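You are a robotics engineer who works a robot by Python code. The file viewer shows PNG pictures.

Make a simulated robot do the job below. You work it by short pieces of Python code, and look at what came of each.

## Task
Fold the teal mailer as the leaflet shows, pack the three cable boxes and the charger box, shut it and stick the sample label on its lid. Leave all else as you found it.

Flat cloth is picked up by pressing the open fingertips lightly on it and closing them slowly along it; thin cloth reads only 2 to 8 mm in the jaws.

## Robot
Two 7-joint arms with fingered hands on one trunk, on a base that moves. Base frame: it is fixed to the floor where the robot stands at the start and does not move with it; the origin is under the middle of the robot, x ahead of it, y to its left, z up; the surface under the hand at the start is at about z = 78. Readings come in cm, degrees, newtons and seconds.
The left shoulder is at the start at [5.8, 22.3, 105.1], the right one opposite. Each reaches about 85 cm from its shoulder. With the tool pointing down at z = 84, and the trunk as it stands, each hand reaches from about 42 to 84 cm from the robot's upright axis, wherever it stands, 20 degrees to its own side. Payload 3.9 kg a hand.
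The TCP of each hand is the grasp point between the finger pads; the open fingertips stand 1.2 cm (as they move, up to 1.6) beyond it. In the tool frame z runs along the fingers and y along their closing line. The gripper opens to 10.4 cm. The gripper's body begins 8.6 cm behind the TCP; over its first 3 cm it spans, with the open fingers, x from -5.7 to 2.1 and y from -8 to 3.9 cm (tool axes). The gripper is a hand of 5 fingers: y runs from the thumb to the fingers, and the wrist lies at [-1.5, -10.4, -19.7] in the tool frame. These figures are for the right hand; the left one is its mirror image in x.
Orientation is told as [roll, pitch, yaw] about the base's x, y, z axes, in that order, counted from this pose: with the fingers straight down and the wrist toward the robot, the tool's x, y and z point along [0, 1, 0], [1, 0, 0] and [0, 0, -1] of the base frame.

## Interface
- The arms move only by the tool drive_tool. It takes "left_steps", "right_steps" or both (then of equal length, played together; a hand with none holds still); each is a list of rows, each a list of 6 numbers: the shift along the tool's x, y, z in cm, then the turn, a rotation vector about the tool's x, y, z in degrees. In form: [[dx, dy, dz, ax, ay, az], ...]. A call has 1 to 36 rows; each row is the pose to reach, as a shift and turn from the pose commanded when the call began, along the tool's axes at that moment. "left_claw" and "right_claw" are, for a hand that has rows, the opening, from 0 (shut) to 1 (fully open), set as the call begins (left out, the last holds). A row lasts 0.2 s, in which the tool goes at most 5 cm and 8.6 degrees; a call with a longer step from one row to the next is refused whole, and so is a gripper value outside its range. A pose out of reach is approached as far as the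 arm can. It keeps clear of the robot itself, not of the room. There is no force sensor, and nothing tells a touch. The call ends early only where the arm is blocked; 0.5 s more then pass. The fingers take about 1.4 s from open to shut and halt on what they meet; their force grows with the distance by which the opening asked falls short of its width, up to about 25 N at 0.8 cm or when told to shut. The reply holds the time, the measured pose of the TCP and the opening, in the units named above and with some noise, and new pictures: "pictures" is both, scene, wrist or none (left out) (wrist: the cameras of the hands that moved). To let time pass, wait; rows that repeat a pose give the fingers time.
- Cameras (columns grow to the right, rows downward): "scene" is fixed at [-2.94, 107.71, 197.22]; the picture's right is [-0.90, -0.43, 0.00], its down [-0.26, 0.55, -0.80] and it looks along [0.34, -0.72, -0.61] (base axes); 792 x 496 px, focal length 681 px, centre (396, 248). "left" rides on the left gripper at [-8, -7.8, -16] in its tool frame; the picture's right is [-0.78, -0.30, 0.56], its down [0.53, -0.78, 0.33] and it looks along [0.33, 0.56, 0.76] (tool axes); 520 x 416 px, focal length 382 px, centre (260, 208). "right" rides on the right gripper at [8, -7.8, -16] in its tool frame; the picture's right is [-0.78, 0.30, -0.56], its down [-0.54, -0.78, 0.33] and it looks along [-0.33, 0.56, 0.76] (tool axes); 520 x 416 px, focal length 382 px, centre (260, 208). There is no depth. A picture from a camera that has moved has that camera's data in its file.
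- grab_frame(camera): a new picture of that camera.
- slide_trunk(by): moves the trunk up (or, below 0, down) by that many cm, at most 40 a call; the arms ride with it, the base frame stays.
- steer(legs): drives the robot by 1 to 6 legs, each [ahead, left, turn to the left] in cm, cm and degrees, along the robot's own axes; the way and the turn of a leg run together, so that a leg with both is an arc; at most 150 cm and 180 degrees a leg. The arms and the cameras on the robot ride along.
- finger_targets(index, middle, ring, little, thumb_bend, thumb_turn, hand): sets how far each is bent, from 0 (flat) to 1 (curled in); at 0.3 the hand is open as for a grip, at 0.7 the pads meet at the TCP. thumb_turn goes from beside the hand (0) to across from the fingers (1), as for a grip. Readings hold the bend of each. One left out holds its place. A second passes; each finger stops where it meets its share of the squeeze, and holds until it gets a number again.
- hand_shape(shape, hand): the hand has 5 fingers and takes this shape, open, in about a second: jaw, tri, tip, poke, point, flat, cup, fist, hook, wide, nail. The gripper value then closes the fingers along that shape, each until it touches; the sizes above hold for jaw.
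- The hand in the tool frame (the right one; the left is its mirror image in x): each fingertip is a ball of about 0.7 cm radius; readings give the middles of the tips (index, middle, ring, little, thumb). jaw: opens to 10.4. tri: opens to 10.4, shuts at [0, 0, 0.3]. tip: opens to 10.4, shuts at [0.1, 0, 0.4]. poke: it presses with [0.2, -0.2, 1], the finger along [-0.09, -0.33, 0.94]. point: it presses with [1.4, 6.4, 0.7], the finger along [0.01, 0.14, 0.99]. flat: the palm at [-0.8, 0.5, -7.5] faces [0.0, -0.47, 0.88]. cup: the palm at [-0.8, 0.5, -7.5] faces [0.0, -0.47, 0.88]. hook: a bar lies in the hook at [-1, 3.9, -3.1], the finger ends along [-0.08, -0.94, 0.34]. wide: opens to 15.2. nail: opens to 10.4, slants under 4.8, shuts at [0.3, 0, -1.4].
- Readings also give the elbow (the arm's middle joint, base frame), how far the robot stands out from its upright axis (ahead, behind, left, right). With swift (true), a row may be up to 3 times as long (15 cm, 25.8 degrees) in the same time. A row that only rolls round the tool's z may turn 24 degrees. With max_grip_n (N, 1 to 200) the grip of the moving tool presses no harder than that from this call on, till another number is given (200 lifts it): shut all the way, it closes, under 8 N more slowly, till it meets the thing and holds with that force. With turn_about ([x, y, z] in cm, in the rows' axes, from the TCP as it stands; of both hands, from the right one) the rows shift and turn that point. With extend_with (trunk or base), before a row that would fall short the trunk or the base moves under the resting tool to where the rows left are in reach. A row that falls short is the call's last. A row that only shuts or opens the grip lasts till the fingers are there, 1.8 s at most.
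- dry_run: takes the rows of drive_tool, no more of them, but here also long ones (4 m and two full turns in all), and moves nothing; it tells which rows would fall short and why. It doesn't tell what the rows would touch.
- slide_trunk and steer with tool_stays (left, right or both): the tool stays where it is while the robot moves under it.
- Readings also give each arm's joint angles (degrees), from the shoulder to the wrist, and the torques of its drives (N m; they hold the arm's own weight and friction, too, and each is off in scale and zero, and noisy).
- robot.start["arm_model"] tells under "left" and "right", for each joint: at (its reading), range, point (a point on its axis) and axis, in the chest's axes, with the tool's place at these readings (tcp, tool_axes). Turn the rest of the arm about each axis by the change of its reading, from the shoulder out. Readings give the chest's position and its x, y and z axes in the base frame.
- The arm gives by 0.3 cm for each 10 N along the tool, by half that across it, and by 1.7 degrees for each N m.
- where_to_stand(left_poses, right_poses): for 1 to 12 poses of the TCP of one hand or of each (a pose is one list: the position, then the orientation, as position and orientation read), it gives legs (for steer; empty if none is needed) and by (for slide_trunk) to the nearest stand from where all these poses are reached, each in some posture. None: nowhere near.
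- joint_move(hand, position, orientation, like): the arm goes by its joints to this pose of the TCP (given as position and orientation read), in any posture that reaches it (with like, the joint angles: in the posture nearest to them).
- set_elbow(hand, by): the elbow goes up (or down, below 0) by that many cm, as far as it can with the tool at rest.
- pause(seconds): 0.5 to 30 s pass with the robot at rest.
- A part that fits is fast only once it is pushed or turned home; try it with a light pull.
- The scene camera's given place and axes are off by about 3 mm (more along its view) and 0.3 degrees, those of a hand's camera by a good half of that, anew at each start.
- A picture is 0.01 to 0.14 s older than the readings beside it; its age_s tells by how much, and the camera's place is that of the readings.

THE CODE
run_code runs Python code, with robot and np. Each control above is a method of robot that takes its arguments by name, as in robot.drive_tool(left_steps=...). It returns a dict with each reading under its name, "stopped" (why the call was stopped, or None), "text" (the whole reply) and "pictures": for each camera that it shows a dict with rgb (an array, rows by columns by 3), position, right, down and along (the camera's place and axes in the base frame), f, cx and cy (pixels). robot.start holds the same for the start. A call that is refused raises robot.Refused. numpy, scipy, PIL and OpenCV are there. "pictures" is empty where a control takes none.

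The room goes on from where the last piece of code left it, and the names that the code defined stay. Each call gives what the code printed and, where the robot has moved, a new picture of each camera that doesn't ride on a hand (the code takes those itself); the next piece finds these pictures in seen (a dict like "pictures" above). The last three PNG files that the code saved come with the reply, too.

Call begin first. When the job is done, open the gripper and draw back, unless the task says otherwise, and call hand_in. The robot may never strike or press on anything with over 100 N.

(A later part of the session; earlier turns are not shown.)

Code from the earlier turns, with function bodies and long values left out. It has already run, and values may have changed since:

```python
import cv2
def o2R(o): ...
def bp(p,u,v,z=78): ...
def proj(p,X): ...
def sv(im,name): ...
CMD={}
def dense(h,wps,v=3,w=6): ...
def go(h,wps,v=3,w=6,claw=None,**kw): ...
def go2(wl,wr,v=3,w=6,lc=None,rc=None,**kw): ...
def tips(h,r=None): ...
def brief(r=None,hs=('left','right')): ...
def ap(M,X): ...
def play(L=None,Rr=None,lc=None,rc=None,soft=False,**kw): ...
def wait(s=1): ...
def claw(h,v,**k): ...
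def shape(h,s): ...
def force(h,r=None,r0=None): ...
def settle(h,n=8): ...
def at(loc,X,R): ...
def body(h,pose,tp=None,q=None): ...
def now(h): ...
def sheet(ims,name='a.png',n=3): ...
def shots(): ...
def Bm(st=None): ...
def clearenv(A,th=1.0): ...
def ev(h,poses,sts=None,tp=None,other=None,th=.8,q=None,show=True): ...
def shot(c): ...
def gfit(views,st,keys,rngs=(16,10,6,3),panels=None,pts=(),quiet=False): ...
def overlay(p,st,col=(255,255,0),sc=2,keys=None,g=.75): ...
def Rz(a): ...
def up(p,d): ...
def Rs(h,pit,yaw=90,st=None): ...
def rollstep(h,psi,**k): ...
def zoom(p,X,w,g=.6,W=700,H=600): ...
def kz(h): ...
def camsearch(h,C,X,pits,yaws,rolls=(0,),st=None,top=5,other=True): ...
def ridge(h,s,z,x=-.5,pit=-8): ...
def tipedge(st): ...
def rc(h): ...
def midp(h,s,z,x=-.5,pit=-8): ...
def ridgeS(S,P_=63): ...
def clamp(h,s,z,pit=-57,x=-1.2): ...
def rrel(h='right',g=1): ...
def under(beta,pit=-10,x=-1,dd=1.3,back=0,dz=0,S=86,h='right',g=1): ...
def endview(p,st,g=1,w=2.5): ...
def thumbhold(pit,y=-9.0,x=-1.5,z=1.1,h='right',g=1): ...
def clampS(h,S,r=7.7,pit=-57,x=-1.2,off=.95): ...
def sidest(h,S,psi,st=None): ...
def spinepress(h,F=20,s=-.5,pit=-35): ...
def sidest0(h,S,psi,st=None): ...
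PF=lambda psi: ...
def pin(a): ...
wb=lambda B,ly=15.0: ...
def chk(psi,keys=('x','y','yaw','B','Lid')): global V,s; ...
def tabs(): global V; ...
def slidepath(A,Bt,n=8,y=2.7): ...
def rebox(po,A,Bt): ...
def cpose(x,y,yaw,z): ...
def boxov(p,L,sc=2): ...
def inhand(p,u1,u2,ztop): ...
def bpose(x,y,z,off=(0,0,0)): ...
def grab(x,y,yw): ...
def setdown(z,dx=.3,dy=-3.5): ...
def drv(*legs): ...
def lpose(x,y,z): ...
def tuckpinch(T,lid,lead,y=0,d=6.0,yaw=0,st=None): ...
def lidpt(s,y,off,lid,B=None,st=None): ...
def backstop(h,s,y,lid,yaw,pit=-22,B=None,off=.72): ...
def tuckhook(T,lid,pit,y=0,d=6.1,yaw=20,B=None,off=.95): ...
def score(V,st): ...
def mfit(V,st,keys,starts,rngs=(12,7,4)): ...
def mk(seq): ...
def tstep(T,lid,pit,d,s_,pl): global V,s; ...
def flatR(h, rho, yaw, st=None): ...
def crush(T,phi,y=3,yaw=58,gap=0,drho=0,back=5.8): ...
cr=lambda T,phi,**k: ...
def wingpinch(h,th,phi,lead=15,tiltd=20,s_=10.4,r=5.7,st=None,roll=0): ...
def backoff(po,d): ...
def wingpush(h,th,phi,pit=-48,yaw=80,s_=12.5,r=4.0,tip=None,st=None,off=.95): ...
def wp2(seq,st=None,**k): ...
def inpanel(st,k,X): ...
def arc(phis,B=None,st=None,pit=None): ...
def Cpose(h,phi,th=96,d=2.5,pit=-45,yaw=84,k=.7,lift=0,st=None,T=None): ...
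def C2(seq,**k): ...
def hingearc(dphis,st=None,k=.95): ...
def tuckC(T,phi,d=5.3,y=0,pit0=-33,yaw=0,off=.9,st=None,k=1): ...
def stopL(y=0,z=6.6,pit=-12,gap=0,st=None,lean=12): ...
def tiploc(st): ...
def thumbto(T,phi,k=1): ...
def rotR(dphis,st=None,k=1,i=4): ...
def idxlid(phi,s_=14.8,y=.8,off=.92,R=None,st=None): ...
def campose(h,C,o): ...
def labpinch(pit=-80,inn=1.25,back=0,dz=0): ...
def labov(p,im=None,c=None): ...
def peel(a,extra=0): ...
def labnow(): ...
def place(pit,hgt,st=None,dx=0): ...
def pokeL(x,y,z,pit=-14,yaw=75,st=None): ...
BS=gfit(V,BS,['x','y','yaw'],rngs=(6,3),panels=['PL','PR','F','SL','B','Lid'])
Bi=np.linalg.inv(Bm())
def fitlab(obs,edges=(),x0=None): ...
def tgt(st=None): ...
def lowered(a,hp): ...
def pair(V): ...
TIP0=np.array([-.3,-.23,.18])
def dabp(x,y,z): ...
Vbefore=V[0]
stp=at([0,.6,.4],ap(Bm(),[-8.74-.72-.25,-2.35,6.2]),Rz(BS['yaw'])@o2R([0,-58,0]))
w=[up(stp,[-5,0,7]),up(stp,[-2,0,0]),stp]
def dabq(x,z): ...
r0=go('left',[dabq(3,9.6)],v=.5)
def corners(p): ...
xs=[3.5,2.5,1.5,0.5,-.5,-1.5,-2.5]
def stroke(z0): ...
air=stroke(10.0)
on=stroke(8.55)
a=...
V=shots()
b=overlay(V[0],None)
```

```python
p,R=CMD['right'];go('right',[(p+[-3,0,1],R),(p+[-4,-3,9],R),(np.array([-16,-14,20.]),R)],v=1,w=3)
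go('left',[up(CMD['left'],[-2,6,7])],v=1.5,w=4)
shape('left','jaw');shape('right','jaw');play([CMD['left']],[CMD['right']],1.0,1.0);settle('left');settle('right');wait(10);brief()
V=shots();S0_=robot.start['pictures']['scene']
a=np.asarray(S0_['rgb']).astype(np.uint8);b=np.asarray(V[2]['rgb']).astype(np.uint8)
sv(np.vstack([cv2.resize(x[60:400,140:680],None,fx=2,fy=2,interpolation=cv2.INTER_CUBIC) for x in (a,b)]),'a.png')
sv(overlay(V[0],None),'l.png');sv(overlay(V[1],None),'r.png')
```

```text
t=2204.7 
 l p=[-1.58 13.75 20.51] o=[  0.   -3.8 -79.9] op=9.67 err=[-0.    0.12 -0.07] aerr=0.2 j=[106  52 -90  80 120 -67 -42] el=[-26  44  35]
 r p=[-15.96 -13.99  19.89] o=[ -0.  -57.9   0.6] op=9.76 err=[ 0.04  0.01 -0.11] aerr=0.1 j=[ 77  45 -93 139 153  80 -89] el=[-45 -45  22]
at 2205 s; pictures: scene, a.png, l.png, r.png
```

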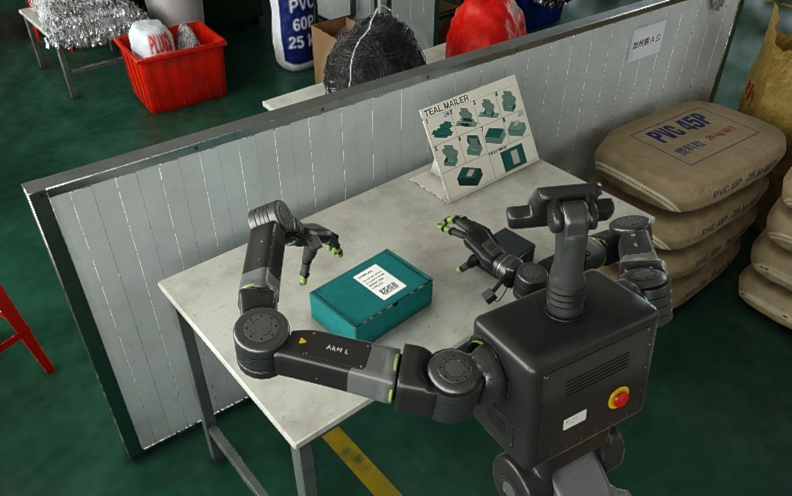

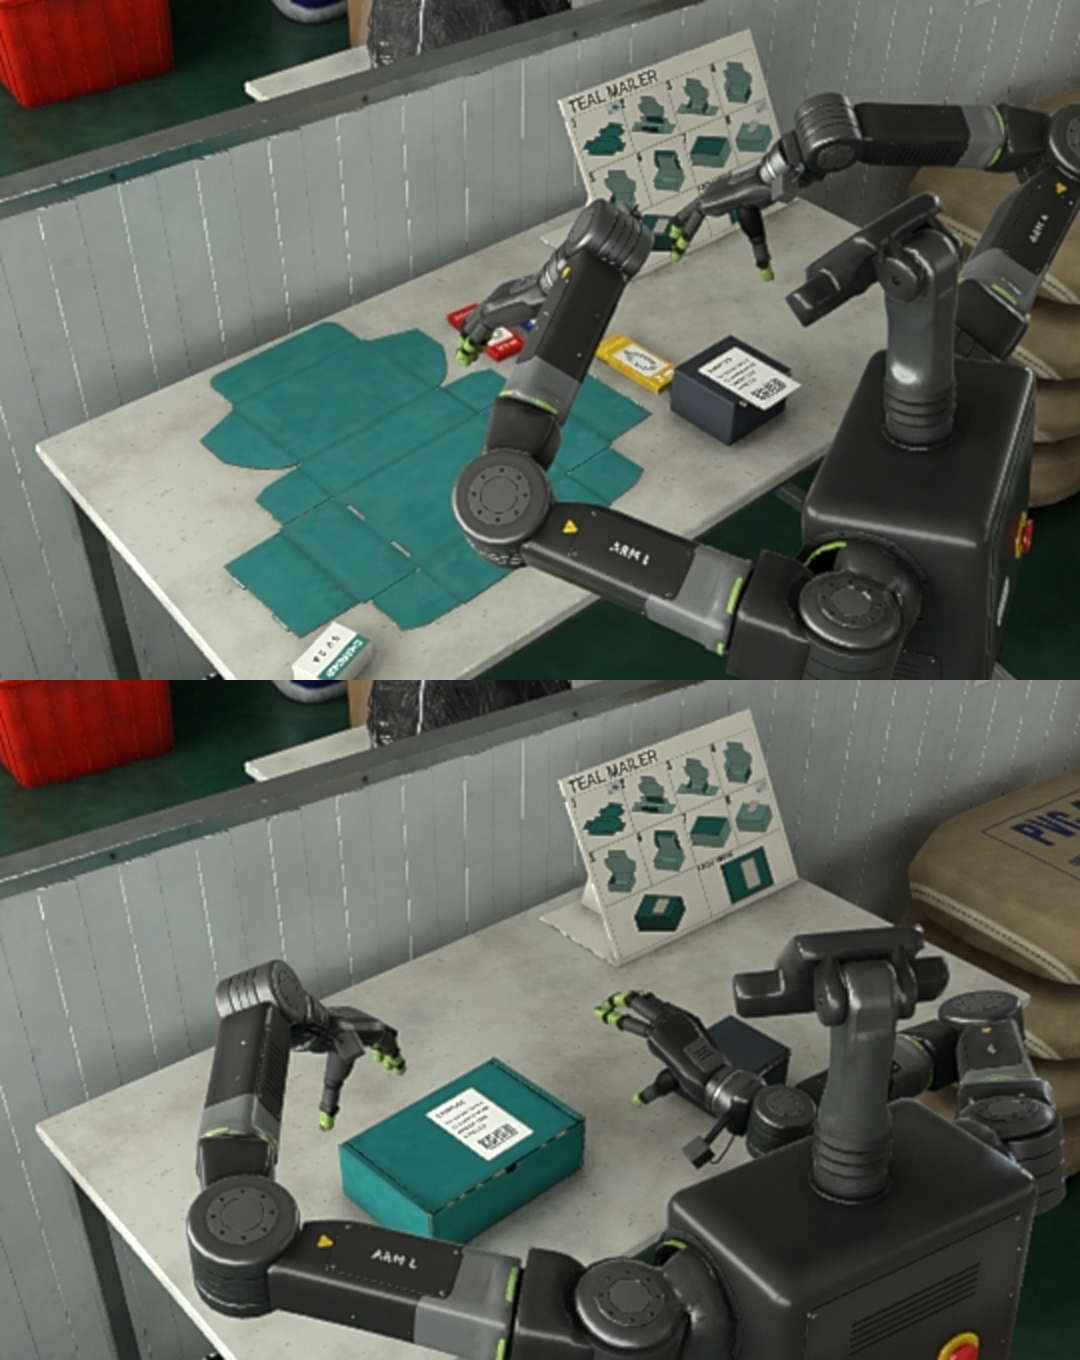

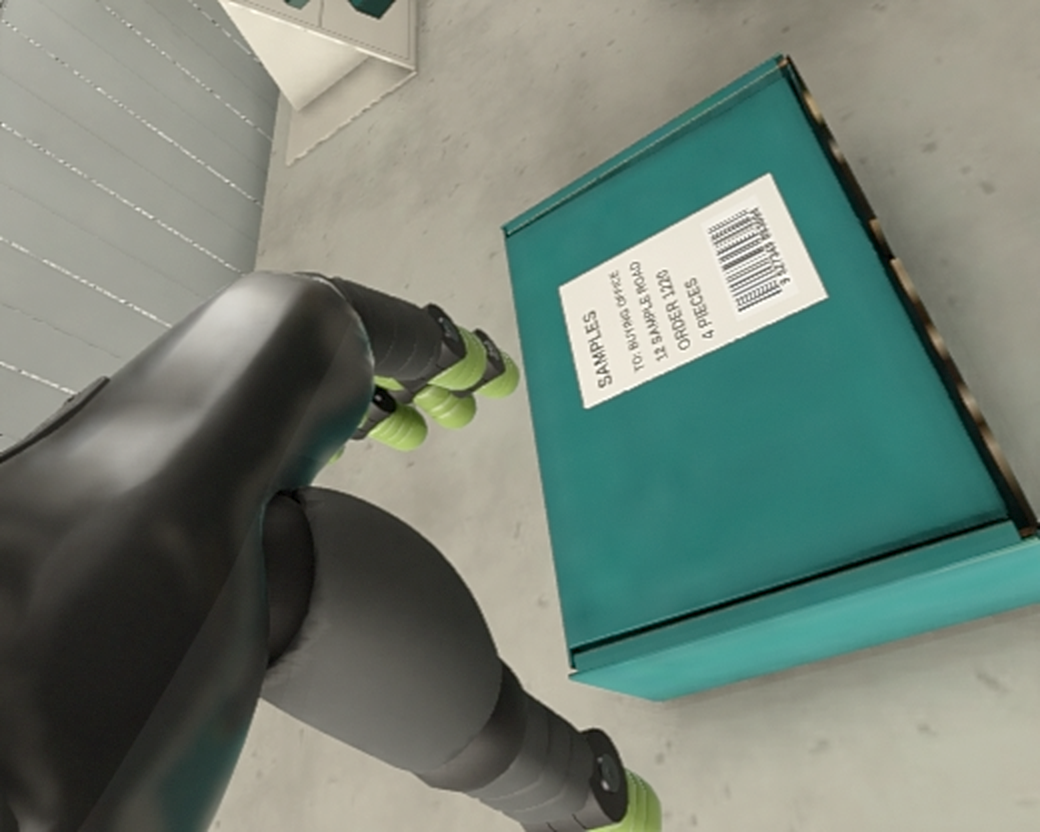

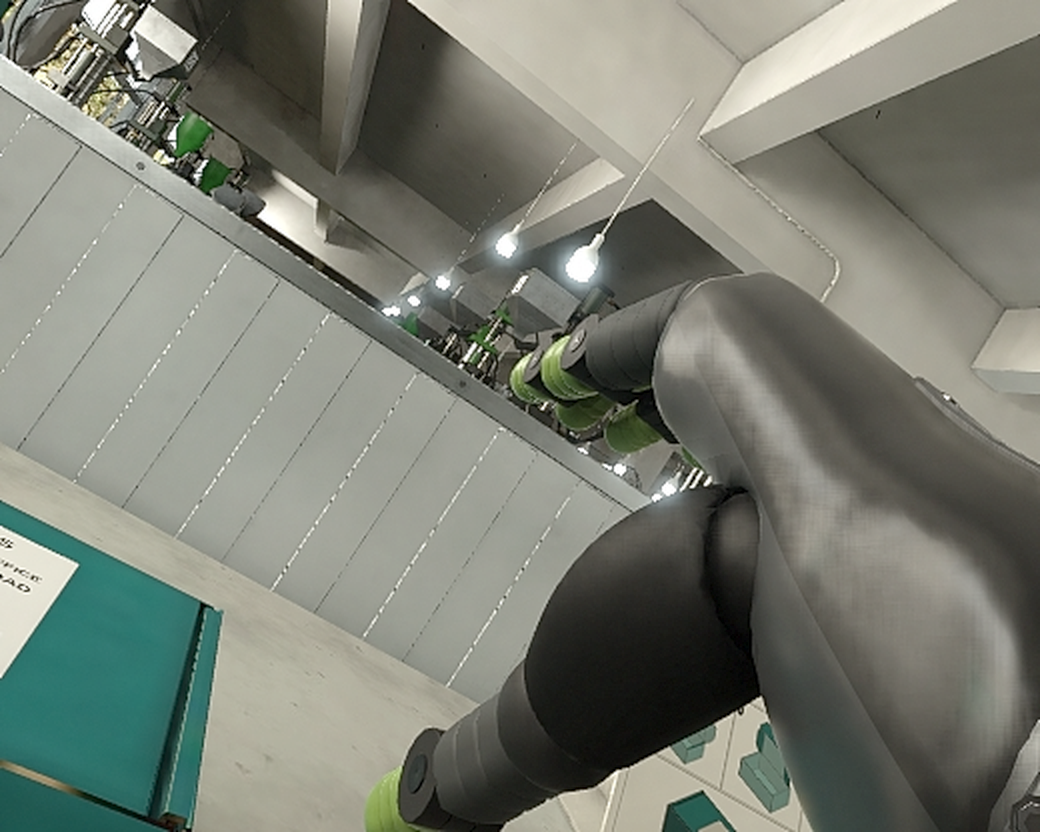

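```python
Hh=cv2.getPerspectiveTransform(np.float32([(571,675),(502,228),(786,54),(1040,530)]),np.float32([(8.74,13.04),(8.74,-13.04),(-8.74,-13.04),(-8.74,13.04)]))
print(corners(V[0]),[np.round(ap(Bi,bp(V[0],u/2,v/2,8.68)),2).tolist() for u,v in [(571,675),(502,228),(786,54)]])
go2([up(CMD['left'],[-10,10,8])],[(np.array([-17,-22,27.]),CMD['right'][1])],v=1.5,w=4);wait(25);brief()
S_=shot('scene');sv(zoom(S_,[-6,-10,5],75,.8,1100,800),'a.png')
s=gfit([S_],BS,['x','y','yaw','B','F'],rngs=(6,3))
```

```text
((0.19349288940429688, -2.675231695175171), (7.740200519561768, 11.648911476135254), 89.217041015625) [[8.82, 12.73, 8.68], [8.66, -12.85, 8.68], [-8.45, -12.5, 8.68]]
t=2235.3 
 l p=[-11.7   23.71  28.41] o=[ -0.   -3.8 -79.8] op=9.67 err=[-0.13  0.08 -0.17] aerr=0.3 j=[117  73 -85  98 125 -80 -36] el=[-35  52  35]
 r p=[-16.94 -22.04  26.82] o=[ -0.  -57.9   0.6] op=9.76 err=[ 0.06 -0.04 -0.18] aerr=0.1 j=[ 132   56 -136  143  164   70  -62] el=[-52 -48  41]
[247] med 0.27 {'x': -3.51, 'y': 0.29, 'yaw': 0.37, 'B': 90.71, 'F': 88.94}
at 2236 s; pictures: scene, a.png
```

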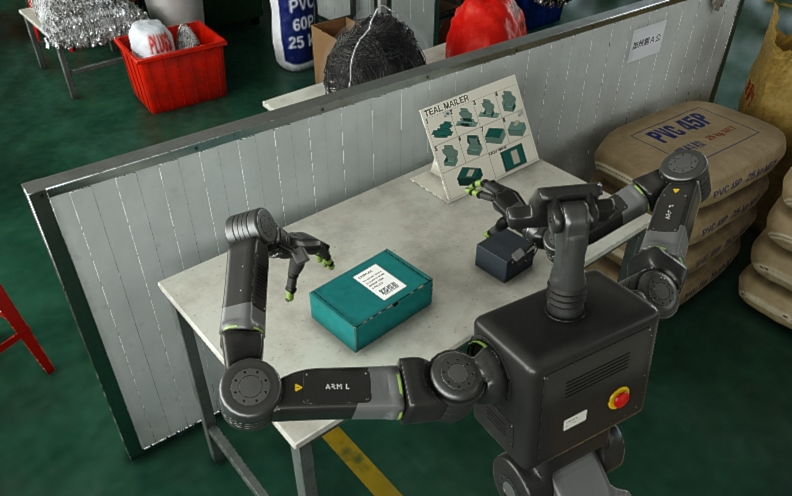

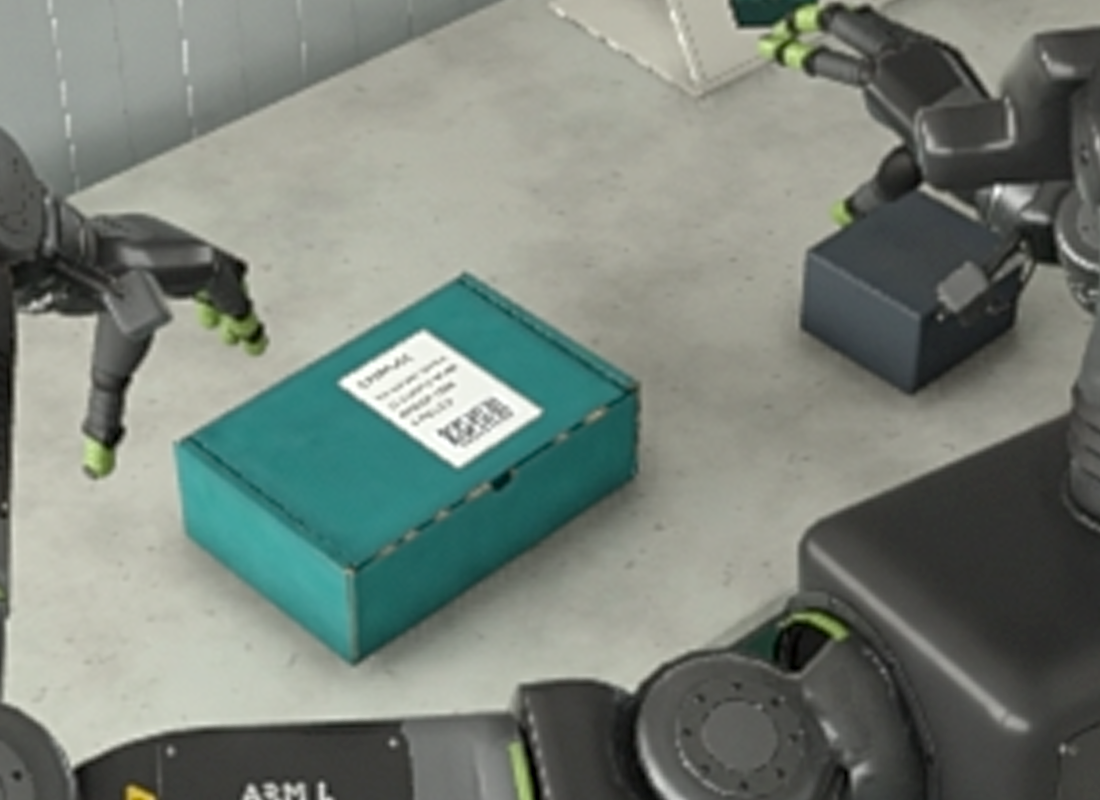

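Request:
hand_in()

```text
Handed in.
```

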